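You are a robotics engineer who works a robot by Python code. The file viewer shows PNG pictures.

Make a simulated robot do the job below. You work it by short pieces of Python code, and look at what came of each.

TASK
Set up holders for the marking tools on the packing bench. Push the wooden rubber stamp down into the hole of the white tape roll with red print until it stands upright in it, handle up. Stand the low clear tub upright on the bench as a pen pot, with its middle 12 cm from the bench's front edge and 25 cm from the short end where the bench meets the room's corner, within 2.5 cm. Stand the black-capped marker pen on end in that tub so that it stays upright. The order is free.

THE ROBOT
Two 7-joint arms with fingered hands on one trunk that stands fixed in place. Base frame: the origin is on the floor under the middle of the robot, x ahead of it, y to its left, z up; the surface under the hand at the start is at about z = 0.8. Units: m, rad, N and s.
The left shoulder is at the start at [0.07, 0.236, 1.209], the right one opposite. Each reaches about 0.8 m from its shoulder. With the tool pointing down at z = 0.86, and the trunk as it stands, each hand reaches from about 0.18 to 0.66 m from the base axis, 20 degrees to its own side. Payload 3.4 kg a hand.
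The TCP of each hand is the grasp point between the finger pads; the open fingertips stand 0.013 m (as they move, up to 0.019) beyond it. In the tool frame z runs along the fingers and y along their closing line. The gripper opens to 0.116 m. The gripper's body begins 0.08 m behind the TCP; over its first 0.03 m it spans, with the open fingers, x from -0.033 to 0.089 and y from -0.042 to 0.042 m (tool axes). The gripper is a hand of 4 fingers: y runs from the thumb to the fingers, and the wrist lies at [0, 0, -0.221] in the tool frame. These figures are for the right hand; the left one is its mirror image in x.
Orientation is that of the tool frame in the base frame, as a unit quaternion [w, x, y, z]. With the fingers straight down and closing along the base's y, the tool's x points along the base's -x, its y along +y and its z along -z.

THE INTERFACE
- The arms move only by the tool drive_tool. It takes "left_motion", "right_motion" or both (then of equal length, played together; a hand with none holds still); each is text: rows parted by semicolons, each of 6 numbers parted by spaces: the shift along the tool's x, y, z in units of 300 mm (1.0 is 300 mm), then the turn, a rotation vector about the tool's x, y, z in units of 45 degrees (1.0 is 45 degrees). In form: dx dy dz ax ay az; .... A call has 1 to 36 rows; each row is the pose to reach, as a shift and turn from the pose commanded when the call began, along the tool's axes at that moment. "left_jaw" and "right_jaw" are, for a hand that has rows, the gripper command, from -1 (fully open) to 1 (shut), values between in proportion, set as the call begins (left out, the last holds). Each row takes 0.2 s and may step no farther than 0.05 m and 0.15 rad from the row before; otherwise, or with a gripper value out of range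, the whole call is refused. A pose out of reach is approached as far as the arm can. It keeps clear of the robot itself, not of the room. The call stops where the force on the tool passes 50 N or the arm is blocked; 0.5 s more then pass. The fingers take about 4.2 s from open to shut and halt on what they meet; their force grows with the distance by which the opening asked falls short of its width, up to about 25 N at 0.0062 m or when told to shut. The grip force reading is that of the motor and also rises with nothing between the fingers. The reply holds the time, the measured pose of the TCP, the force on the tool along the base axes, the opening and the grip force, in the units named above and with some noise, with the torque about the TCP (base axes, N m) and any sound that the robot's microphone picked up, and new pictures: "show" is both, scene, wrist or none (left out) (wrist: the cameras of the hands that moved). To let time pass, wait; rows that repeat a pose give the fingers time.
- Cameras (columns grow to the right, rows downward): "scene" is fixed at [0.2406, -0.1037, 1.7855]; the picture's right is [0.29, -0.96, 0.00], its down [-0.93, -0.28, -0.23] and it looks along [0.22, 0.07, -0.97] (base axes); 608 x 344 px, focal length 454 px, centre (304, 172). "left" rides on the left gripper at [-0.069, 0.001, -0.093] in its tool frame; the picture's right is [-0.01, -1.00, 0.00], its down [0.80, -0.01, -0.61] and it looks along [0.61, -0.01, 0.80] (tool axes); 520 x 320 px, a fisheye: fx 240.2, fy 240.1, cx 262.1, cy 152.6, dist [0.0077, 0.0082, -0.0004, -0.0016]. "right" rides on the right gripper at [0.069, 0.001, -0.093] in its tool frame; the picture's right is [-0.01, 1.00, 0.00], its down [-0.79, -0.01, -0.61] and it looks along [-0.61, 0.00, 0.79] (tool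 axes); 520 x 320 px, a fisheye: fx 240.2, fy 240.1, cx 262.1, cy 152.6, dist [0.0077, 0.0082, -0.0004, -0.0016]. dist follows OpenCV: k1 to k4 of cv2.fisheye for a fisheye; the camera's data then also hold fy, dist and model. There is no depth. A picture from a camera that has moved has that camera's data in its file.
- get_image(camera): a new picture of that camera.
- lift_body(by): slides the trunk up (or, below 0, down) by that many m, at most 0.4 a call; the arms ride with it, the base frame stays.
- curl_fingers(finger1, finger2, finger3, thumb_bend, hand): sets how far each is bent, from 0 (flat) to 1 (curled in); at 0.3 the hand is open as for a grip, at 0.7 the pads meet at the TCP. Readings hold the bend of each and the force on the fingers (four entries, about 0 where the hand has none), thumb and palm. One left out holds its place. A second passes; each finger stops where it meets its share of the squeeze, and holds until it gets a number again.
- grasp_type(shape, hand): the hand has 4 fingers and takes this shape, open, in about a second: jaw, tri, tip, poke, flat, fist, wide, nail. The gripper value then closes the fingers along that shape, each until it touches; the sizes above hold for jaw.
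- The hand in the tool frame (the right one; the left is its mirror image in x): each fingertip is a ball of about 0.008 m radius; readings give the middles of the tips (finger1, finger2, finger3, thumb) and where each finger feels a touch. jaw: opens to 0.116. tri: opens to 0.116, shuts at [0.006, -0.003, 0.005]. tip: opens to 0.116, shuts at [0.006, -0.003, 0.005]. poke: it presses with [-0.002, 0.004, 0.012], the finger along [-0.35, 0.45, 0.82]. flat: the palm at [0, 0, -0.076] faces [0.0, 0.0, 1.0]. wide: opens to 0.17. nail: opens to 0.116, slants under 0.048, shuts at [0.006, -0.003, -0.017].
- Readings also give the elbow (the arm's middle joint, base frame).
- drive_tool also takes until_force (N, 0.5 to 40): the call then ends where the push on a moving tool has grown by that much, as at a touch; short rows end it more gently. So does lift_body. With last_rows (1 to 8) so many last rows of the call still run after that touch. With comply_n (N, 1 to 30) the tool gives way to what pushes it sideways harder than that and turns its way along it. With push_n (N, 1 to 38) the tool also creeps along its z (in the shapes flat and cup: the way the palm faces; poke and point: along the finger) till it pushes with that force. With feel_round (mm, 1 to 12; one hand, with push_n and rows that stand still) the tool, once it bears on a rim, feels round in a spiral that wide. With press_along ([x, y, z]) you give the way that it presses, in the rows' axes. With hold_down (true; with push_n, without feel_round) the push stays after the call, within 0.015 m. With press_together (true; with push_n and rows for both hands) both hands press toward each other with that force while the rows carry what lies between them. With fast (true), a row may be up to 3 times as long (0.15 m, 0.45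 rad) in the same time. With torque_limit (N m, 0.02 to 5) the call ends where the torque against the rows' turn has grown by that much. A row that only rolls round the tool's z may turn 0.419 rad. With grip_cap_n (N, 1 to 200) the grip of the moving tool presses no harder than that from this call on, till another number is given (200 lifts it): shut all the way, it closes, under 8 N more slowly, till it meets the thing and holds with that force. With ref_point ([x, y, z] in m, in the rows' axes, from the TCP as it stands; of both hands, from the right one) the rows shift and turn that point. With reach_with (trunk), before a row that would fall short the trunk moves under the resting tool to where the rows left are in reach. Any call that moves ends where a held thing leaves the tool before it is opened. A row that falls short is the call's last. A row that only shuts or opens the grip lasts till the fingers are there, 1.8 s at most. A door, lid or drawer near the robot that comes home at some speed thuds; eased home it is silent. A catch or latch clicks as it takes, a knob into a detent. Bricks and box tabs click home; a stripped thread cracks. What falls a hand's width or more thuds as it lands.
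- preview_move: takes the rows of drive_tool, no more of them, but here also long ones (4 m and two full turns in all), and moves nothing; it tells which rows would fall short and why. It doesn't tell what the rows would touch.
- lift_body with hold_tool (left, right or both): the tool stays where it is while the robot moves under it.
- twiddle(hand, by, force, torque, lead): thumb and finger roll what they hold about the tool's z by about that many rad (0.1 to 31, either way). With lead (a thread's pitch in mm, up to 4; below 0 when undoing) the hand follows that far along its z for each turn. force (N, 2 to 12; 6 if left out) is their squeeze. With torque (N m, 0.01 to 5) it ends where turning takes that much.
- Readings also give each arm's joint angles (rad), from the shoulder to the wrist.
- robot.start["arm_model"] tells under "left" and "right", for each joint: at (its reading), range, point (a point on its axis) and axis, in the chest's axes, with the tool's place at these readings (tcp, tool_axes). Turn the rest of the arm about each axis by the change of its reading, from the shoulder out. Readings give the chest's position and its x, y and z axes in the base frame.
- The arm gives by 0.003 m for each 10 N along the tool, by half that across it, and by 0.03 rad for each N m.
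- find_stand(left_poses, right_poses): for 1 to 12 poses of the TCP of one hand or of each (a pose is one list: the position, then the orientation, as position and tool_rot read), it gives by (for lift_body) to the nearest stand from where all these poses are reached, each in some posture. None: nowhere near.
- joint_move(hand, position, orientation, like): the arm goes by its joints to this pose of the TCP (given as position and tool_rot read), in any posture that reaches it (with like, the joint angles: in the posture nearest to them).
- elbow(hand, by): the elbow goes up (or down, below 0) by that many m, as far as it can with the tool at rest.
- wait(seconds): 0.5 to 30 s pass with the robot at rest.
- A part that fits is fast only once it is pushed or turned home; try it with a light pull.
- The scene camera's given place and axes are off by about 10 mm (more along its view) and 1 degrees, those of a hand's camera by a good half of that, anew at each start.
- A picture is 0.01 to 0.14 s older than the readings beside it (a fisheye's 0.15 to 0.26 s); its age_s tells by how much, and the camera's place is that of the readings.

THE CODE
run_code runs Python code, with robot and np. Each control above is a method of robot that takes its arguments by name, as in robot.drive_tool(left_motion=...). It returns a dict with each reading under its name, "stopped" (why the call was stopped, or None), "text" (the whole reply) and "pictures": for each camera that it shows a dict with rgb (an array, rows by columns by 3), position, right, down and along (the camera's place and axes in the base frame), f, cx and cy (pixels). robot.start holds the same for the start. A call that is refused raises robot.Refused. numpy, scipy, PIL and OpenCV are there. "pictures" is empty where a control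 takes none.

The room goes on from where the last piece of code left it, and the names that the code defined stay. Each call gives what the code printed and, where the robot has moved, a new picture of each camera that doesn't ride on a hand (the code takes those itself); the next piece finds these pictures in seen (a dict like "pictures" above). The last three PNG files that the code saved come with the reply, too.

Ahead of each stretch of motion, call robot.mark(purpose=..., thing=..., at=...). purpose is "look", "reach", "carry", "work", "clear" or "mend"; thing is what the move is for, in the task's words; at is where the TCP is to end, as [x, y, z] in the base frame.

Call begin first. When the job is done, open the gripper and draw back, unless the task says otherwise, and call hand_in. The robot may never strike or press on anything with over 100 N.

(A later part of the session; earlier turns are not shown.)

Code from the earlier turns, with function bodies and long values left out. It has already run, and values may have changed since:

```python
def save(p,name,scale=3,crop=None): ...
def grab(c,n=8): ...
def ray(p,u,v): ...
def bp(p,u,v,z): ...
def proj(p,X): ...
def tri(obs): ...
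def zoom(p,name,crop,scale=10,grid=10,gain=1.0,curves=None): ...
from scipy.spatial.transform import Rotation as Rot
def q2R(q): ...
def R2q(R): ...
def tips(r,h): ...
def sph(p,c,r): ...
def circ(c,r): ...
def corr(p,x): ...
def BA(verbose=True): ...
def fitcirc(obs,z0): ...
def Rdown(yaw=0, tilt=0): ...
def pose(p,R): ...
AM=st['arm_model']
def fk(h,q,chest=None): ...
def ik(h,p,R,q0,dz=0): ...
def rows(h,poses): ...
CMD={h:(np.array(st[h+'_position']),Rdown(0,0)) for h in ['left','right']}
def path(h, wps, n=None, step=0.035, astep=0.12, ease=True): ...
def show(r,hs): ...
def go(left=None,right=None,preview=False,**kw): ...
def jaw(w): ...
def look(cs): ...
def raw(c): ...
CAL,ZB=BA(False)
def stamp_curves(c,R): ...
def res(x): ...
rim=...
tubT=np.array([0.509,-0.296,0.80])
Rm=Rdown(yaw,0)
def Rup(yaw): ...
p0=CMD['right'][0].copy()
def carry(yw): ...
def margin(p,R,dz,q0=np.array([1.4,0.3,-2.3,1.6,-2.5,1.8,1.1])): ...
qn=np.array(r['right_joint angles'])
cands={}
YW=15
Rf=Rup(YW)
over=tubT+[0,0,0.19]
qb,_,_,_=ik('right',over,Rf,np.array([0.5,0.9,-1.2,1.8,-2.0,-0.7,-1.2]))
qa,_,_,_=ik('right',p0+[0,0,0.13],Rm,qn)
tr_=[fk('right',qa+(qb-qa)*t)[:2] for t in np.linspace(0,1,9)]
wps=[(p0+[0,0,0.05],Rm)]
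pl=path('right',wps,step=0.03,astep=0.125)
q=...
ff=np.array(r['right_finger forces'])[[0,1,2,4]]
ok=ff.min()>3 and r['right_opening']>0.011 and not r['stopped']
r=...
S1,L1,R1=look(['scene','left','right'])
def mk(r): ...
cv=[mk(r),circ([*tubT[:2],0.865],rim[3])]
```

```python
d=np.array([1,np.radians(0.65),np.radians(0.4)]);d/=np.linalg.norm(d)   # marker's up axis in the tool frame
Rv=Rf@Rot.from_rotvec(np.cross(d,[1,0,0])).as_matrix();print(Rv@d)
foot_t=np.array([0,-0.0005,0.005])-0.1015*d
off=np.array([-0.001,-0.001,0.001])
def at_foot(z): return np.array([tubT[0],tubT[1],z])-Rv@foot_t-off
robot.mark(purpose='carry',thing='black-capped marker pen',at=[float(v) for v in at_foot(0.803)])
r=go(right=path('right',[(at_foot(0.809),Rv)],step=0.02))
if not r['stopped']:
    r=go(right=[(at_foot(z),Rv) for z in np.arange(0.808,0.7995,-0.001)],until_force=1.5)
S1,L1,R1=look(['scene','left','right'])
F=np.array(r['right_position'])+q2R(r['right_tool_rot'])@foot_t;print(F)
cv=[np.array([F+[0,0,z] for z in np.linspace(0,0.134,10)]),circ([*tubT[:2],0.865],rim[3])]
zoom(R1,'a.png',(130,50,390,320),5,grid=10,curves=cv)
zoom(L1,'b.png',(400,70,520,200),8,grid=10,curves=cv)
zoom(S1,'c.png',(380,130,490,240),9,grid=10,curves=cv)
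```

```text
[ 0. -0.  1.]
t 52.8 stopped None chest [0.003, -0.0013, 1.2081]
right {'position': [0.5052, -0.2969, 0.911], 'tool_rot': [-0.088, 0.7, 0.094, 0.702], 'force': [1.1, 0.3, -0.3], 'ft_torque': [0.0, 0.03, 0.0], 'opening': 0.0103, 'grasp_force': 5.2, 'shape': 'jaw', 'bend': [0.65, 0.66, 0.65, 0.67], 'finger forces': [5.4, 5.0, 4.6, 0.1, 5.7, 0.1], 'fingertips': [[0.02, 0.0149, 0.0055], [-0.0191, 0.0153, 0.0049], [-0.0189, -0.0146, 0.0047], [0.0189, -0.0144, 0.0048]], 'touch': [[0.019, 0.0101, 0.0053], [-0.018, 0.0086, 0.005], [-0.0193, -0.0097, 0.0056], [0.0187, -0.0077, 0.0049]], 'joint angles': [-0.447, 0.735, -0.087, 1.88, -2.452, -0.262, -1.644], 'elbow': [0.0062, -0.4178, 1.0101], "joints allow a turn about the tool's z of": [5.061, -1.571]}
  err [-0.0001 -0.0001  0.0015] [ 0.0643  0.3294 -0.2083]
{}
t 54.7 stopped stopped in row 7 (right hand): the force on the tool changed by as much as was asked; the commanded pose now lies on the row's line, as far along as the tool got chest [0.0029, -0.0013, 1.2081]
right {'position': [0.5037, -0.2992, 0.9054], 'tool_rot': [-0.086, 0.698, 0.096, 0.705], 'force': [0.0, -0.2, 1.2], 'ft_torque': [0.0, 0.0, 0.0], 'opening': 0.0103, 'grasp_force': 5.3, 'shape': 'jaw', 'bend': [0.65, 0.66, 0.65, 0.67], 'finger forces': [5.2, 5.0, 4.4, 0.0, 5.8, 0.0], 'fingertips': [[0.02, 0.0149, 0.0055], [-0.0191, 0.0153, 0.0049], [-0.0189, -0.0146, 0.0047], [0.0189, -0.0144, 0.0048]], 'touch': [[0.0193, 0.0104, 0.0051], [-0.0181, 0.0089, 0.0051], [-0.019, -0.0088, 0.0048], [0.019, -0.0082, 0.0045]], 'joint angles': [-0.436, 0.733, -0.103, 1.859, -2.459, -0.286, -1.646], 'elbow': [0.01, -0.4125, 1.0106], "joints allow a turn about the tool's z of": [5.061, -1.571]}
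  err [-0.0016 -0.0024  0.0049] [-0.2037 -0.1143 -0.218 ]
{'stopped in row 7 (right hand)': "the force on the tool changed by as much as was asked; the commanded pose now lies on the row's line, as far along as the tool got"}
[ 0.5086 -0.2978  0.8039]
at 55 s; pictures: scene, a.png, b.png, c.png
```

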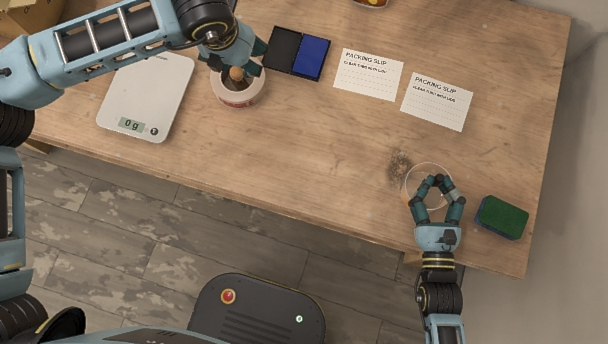

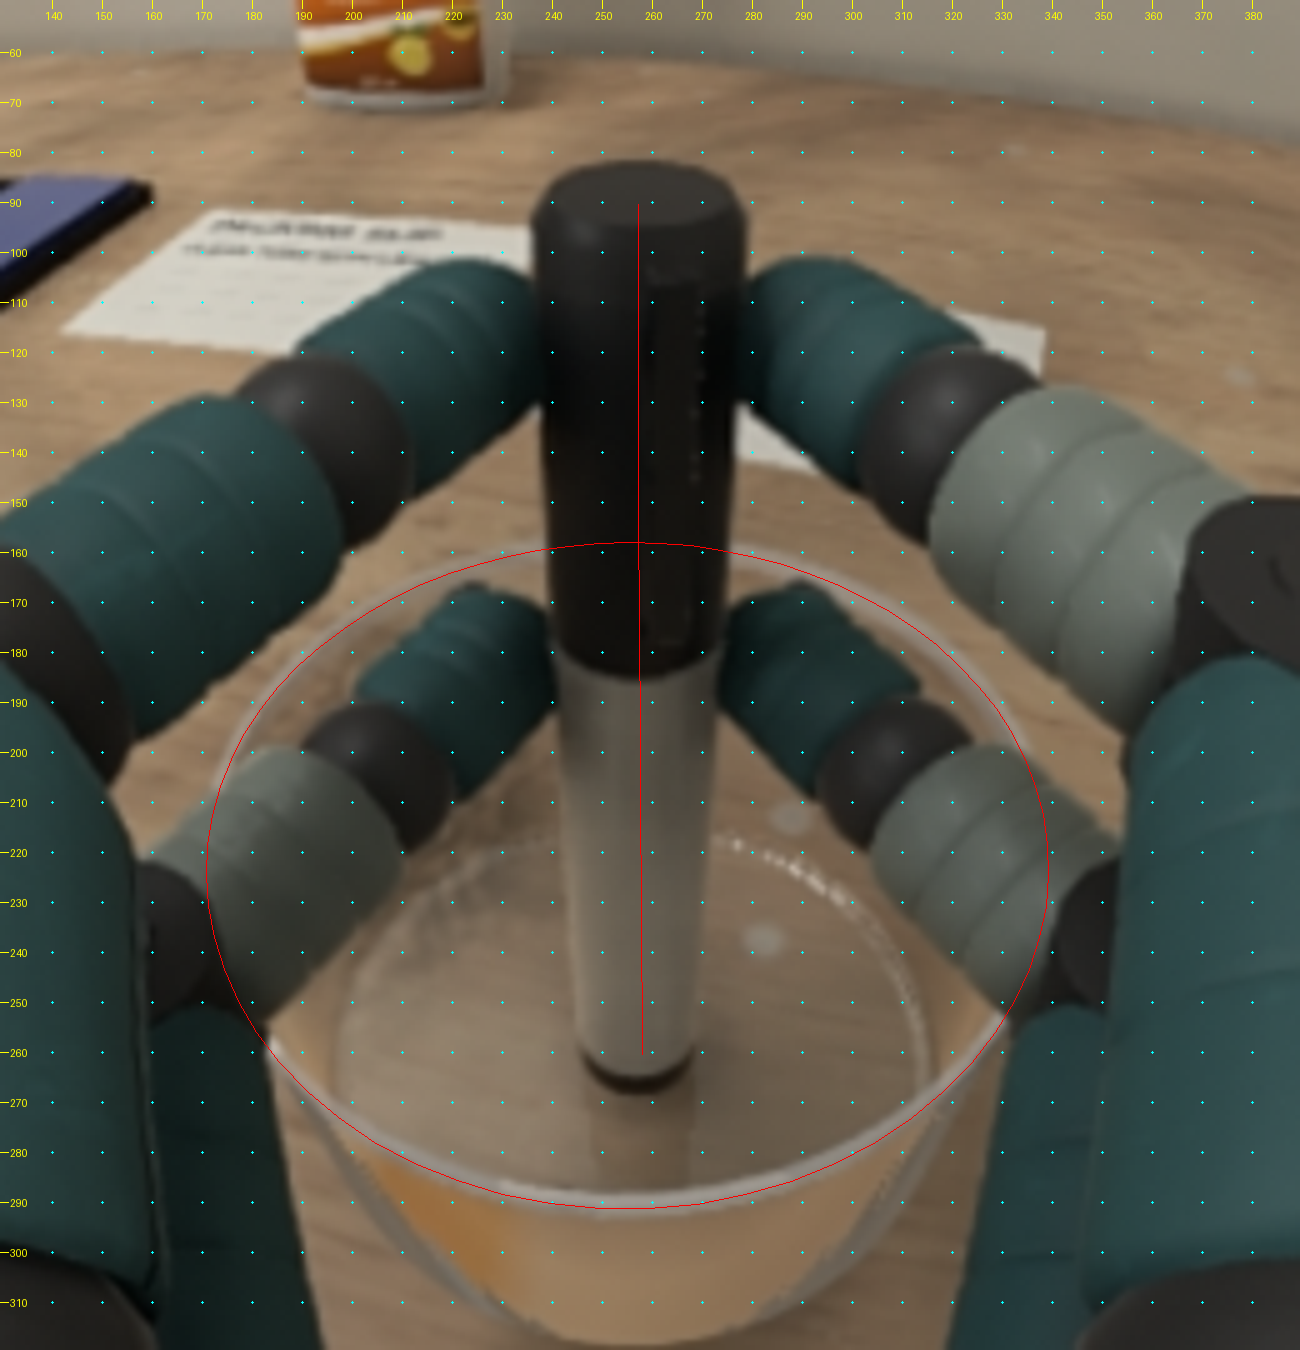

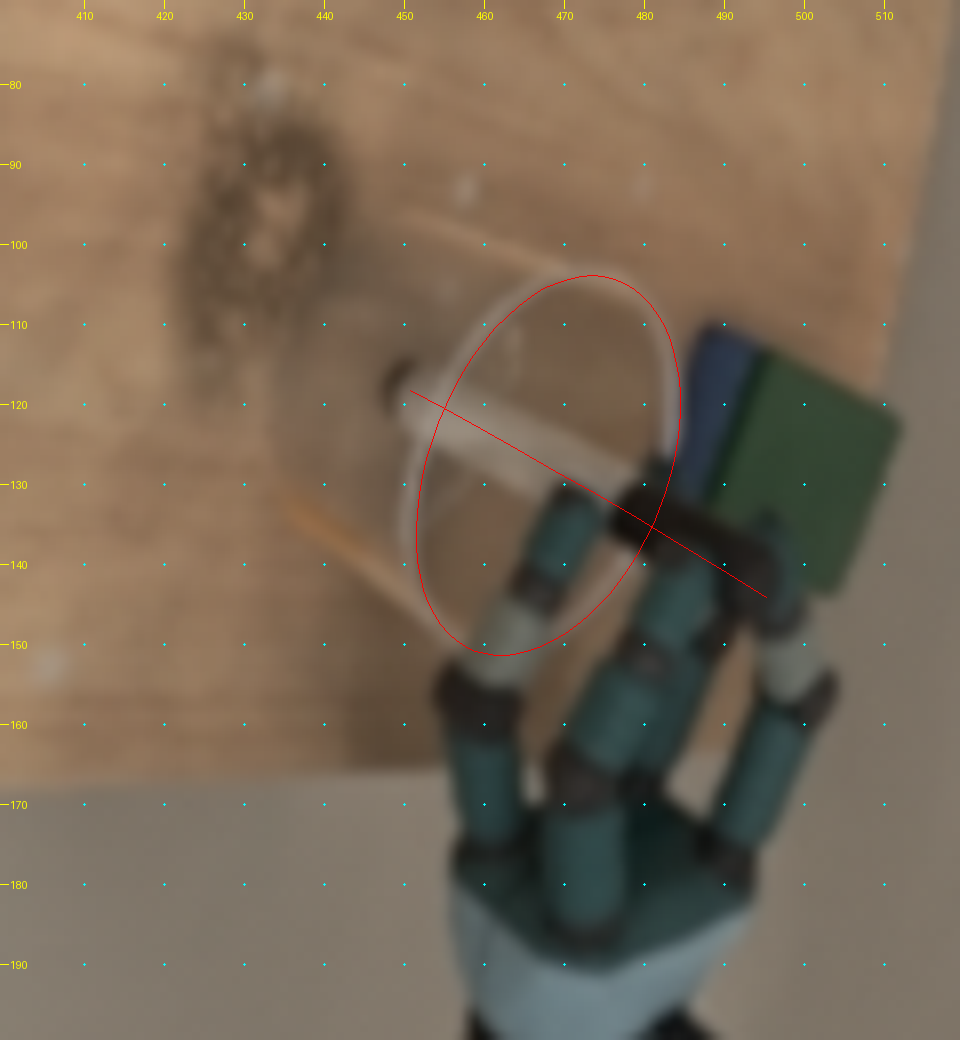

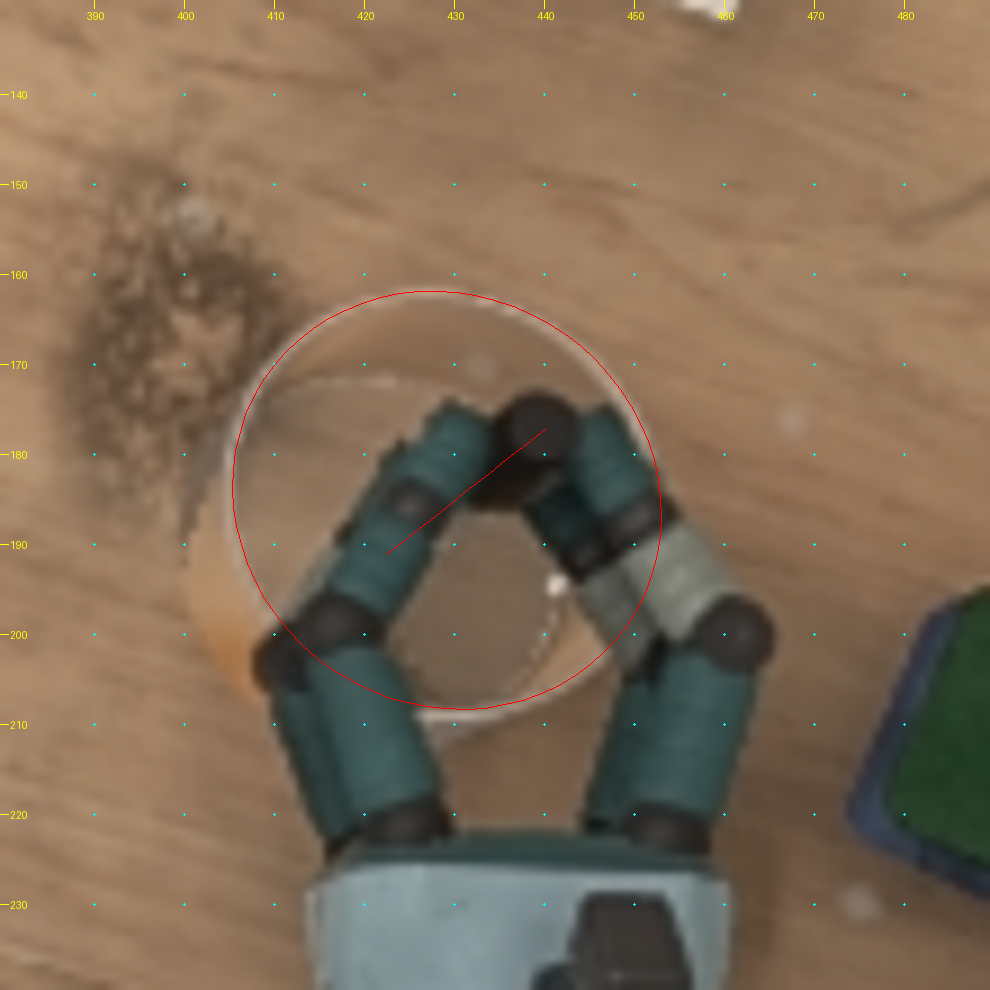

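```python
p0=CMD['right'][0].copy()
back=p0-0.10*Rv[:,2]+[0,0,0.09]
robot.mark(purpose='clear',thing='black-capped marker pen',at=[float(v) for v in back])
r=go(right=[(p0,Rv)],right_jaw=jaw(0.045))
S1,L1,R1=look(['scene','left','right'])
zoom(R1,'a.png',(130,50,390,320),5,grid=10,curves=cv)
zoom(L1,'b.png',(400,70,520,200),8,grid=10,curves=cv)
```

```text
t 55.9 stopped None chest [0.0029, -0.0013, 1.2081]
right {'position': [0.5036, -0.2992, 0.9054], 'tool_rot': [-0.086, 0.698, 0.096, 0.705], 'force': [-0.1, -0.4, -0.1], 'mean force': [0.02, 0.21, 0.14], 'ft_torque': [-0.02, -0.01, 0.0], 'opening': 0.0454, 'grasp_force': 0.1, 'shape': 'jaw', 'bend': [0.54, 0.54, 0.54, 0.54], 'finger forces': [0.1, 0.0, 0.0, 0.0, 0.0, 0.0], 'fingertips': [[0.0185, 0.032, 0.0054], [-0.0194, 0.0313, 0.0044], [-0.0192, -0.0315, 0.0046], [0.0189, -0.0313, 0.0052]], 'joint angles': [-0.436, 0.735, -0.103, 1.859, -2.459, -0.286, -1.646], 'elbow': [0.01, -0.4125, 1.0106], "joints allow a turn about the tool's z of": [5.061, -1.571]}
  err [-0.0001  0.      0.    ] [-0.2037 -0.1143 -0.218 ]
{}
at 56 s; pictures: scene, a.png, b.png
```

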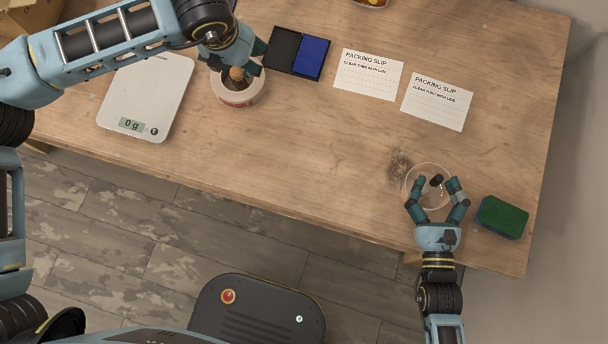

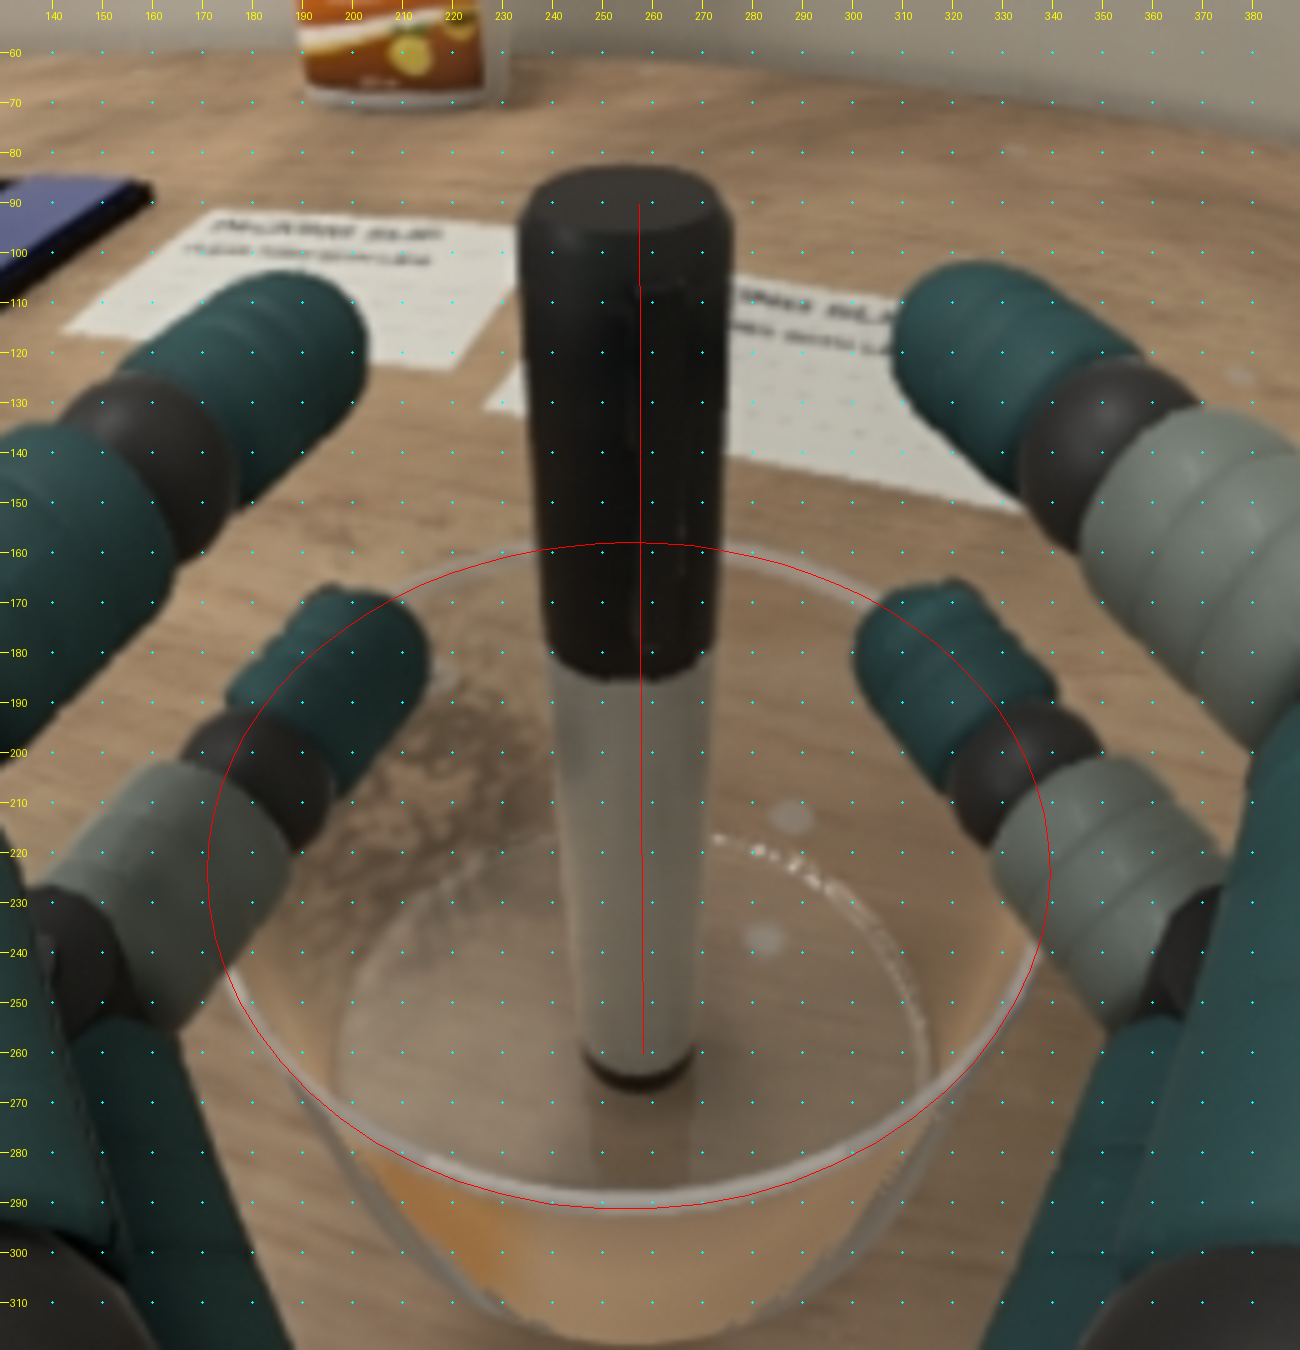

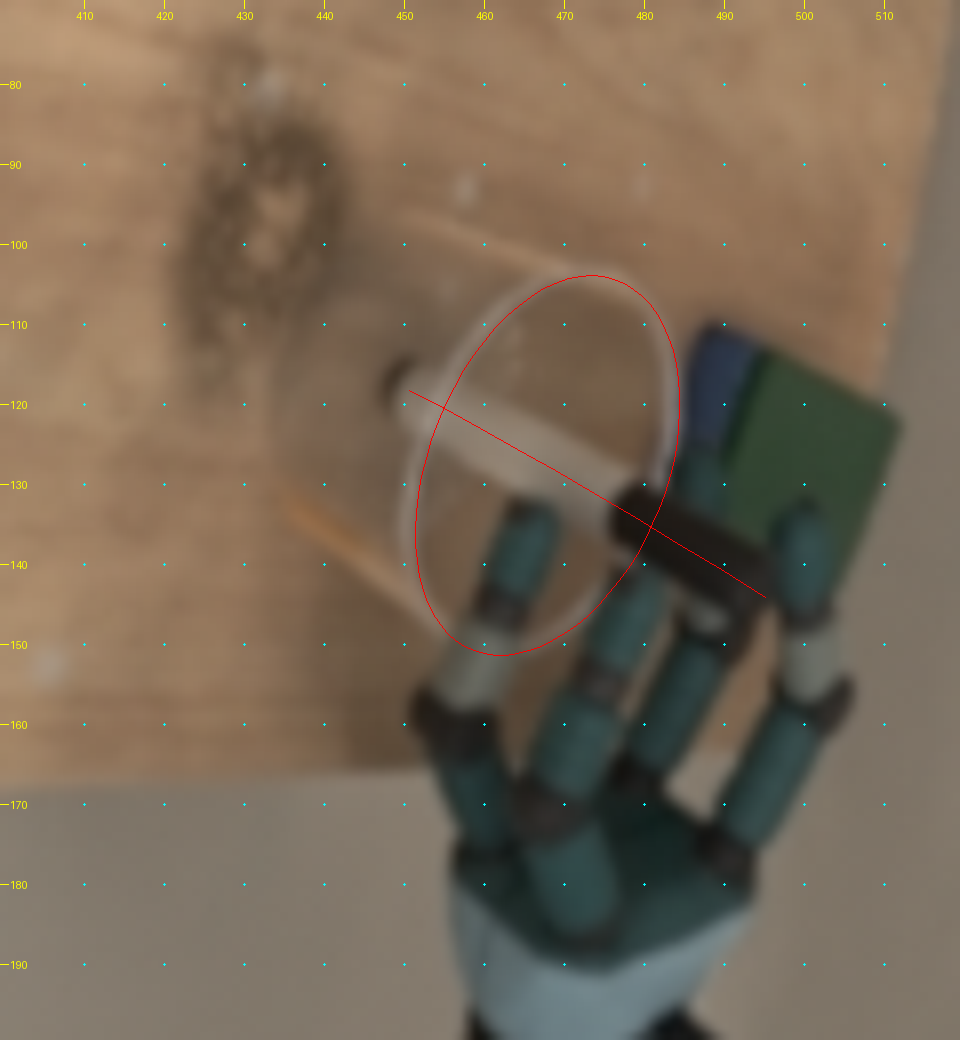

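```python
back=p0-0.115*Rv[:,2]+[0,0,0.06]
pl=path('right',[(back,Rv)],step=0.022)
pv=robot.preview_move(right_motion=rows('right',pl))['text'];print(pv)
if pv.startswith('every row'):
    robot.mark(purpose='clear',thing='black-capped marker pen',at=[float(v) for v in back])
    r=go(left=[CMD['left']],right=pl,right_jaw=-1,left_jaw=-1)
    S1,L1,R1=look(['scene','left','right'])
    zoom(R1,'a.png',(0,0,520,320),3,grid=20,curves=cv)
    zoom(L1,'b.png',(0,0,520,220),3,grid=20)
    zoom(S1,'c.png',(380,130,560,290),7,grid=10,curves=cv)
```

```text
every row is in reach
right fingertips at the last pose, as now bent (base frame): [[0.406, -0.356, 0.985], [0.406, -0.357, 0.947], [0.39, -0.297, 0.946], [0.39, -0.296, 0.984]]
t 58.1 stopped None chest [0.0027, -0.0002, 1.2087]
left {'position': [0.5664, 0.1119, 1.0811], 'tool_rot': [0.104, 0.001, 0.995, -0.001], 'force': [0.1, -0.2, -0.1], 'ft_torque': [0.0, -0.02, -0.01], 'opening': 0.1151, 'grasp_force': 0.1, 'shape': 'jaw', 'bend': [0.3, 0.3, 0.3, 0.31], 'finger forces': [0.0, 0.1, 0.1, 0.0, 0.0, 0.1], 'fingertips': [[-0.0187, 0.0658, 0.0039], [0.019, 0.066, 0.0046], [0.0194, -0.0663, 0.0055], [-0.0196, -0.0658, 0.0035]], 'joint angles': [1.772, 0.496, -1.573, 1.433, -1.58, 1.559, -0.635], 'elbow': [0.3173, 0.3429, 1.2612], "joints allow a turn about the tool's z of": [2.269, -3.665]}
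  err [-0.0036  0.0019  0.0011] [-0.1019  0.0659 -0.1259]
right {'position': [0.3933, -0.3285, 0.9652], 'tool_rot': [-0.087, 0.698, 0.097, 0.704], 'force': [0.1, 0.7, -0.3], 'ft_torque': [0.0, 0.04, -0.04], 'opening': 0.116, 'grasp_force': 0.1, 'shape': 'jaw', 'bend': [0.3, 0.3, 0.3, 0.27], 'finger forces': [0.0, 0.1, 0.0, 0.0, 0.1, 0.1], 'fingertips': [[0.0193, 0.0659, 0.0049], [-0.0199, 0.0666, 0.0049], [-0.0186, -0.066, 0.0052], [0.0191, -0.0666, 0.0041]], 'joint angles': [-1.134, 0.782, 0.361, 2.236, -2.426, -0.419, -1.59], 'elbow': [-0.0889, -0.432, 1.1047], "joints allow a turn about the tool's z of": [4.712, -1.745]}
  err [0.0007 0.0005 0.0006] [-0.2155 -0.0335 -0.0472]
{}
at 58 s; pictures: scene, a.png, b.png, c.png
```

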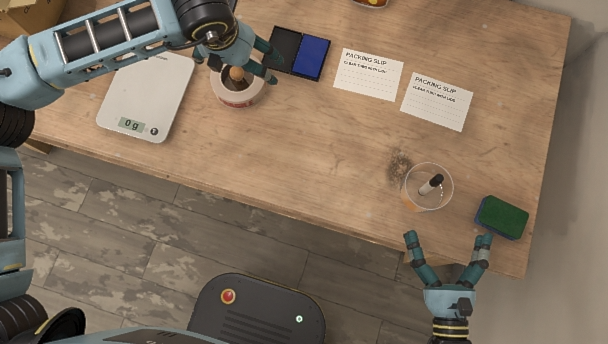

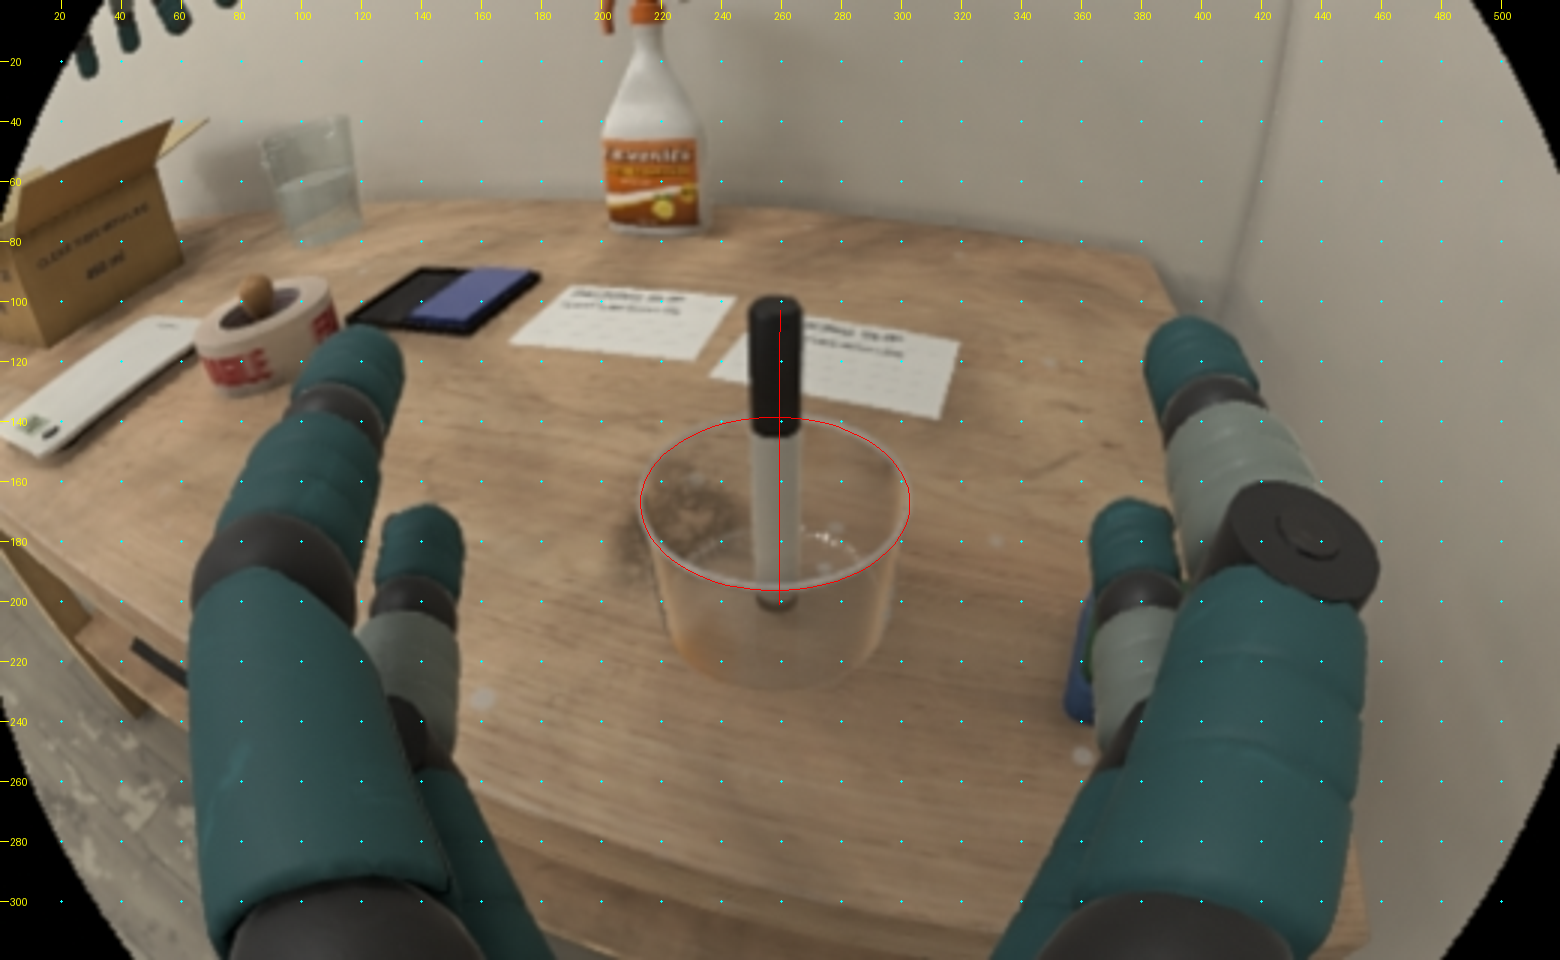

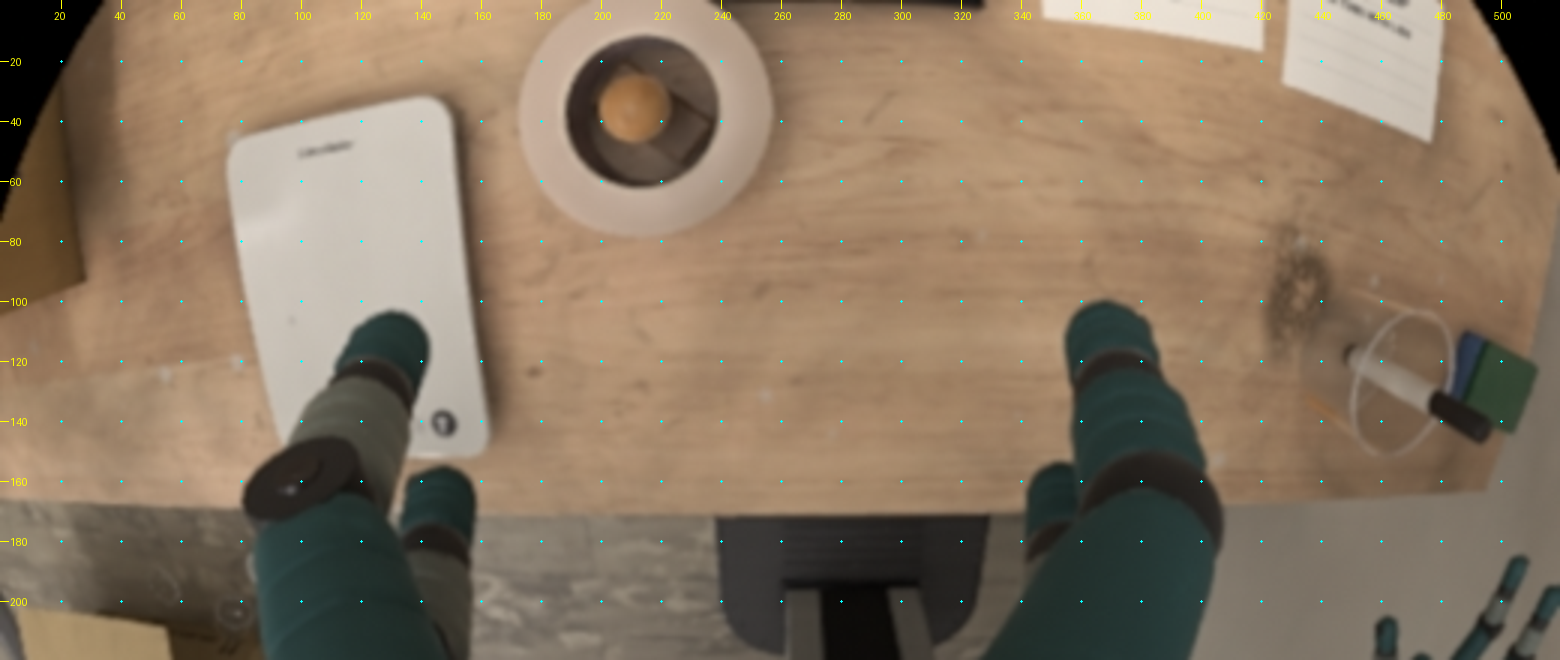

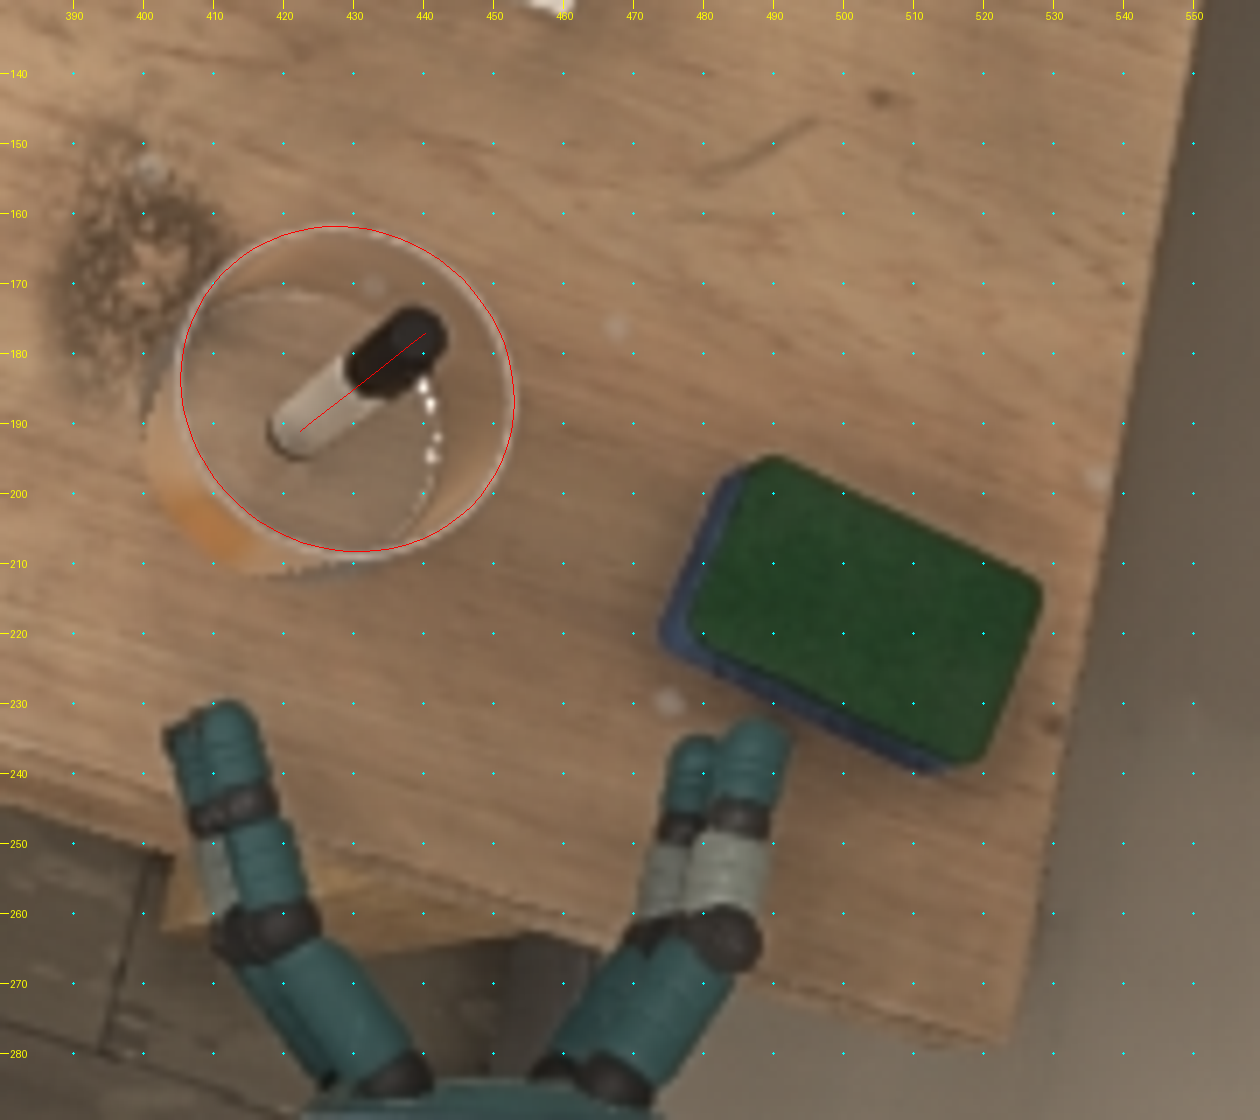

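```python
c=np.mean([bp(S1,*uv,0.865) for uv in [(404.8,183),(453,187),(427,161.7),(431,209)]],0)
corner=bp(S1,524,276.3,ZB)
print('tub from front edge, from end',c[:2]-corner[:2])
print('knob',tri([(L1,211,35.5),(R1,85,97),(S1,235.8,72.5)]))
top=tri([(S1,439,177.5),(R1,258,101.5),(L1,493.5,143.5)])[0];ft=tri([(S1,421.5,191.3),(R1,258.3,199.5),(L1,450,118)])[0]
print(top,ft,np.degrees(np.arccos((top-ft)[2]/np.linalg.norm(top-ft))))
```

```text
tub from front edge, from end [0.1152 0.2513]
knob (array([0.6356, 0.172 , 0.8597]), [0.0009053826338675461, 0.0020934111588979463, 0.0012244151918378964])
[ 0.5087 -0.2956  0.937 ] [ 0.5088 -0.2958  0.8043] 0.09622703858682245
at 58 s; pictures: none, as the robot has not moved
```

Request:
hand_in()

```text
Handed in.
```

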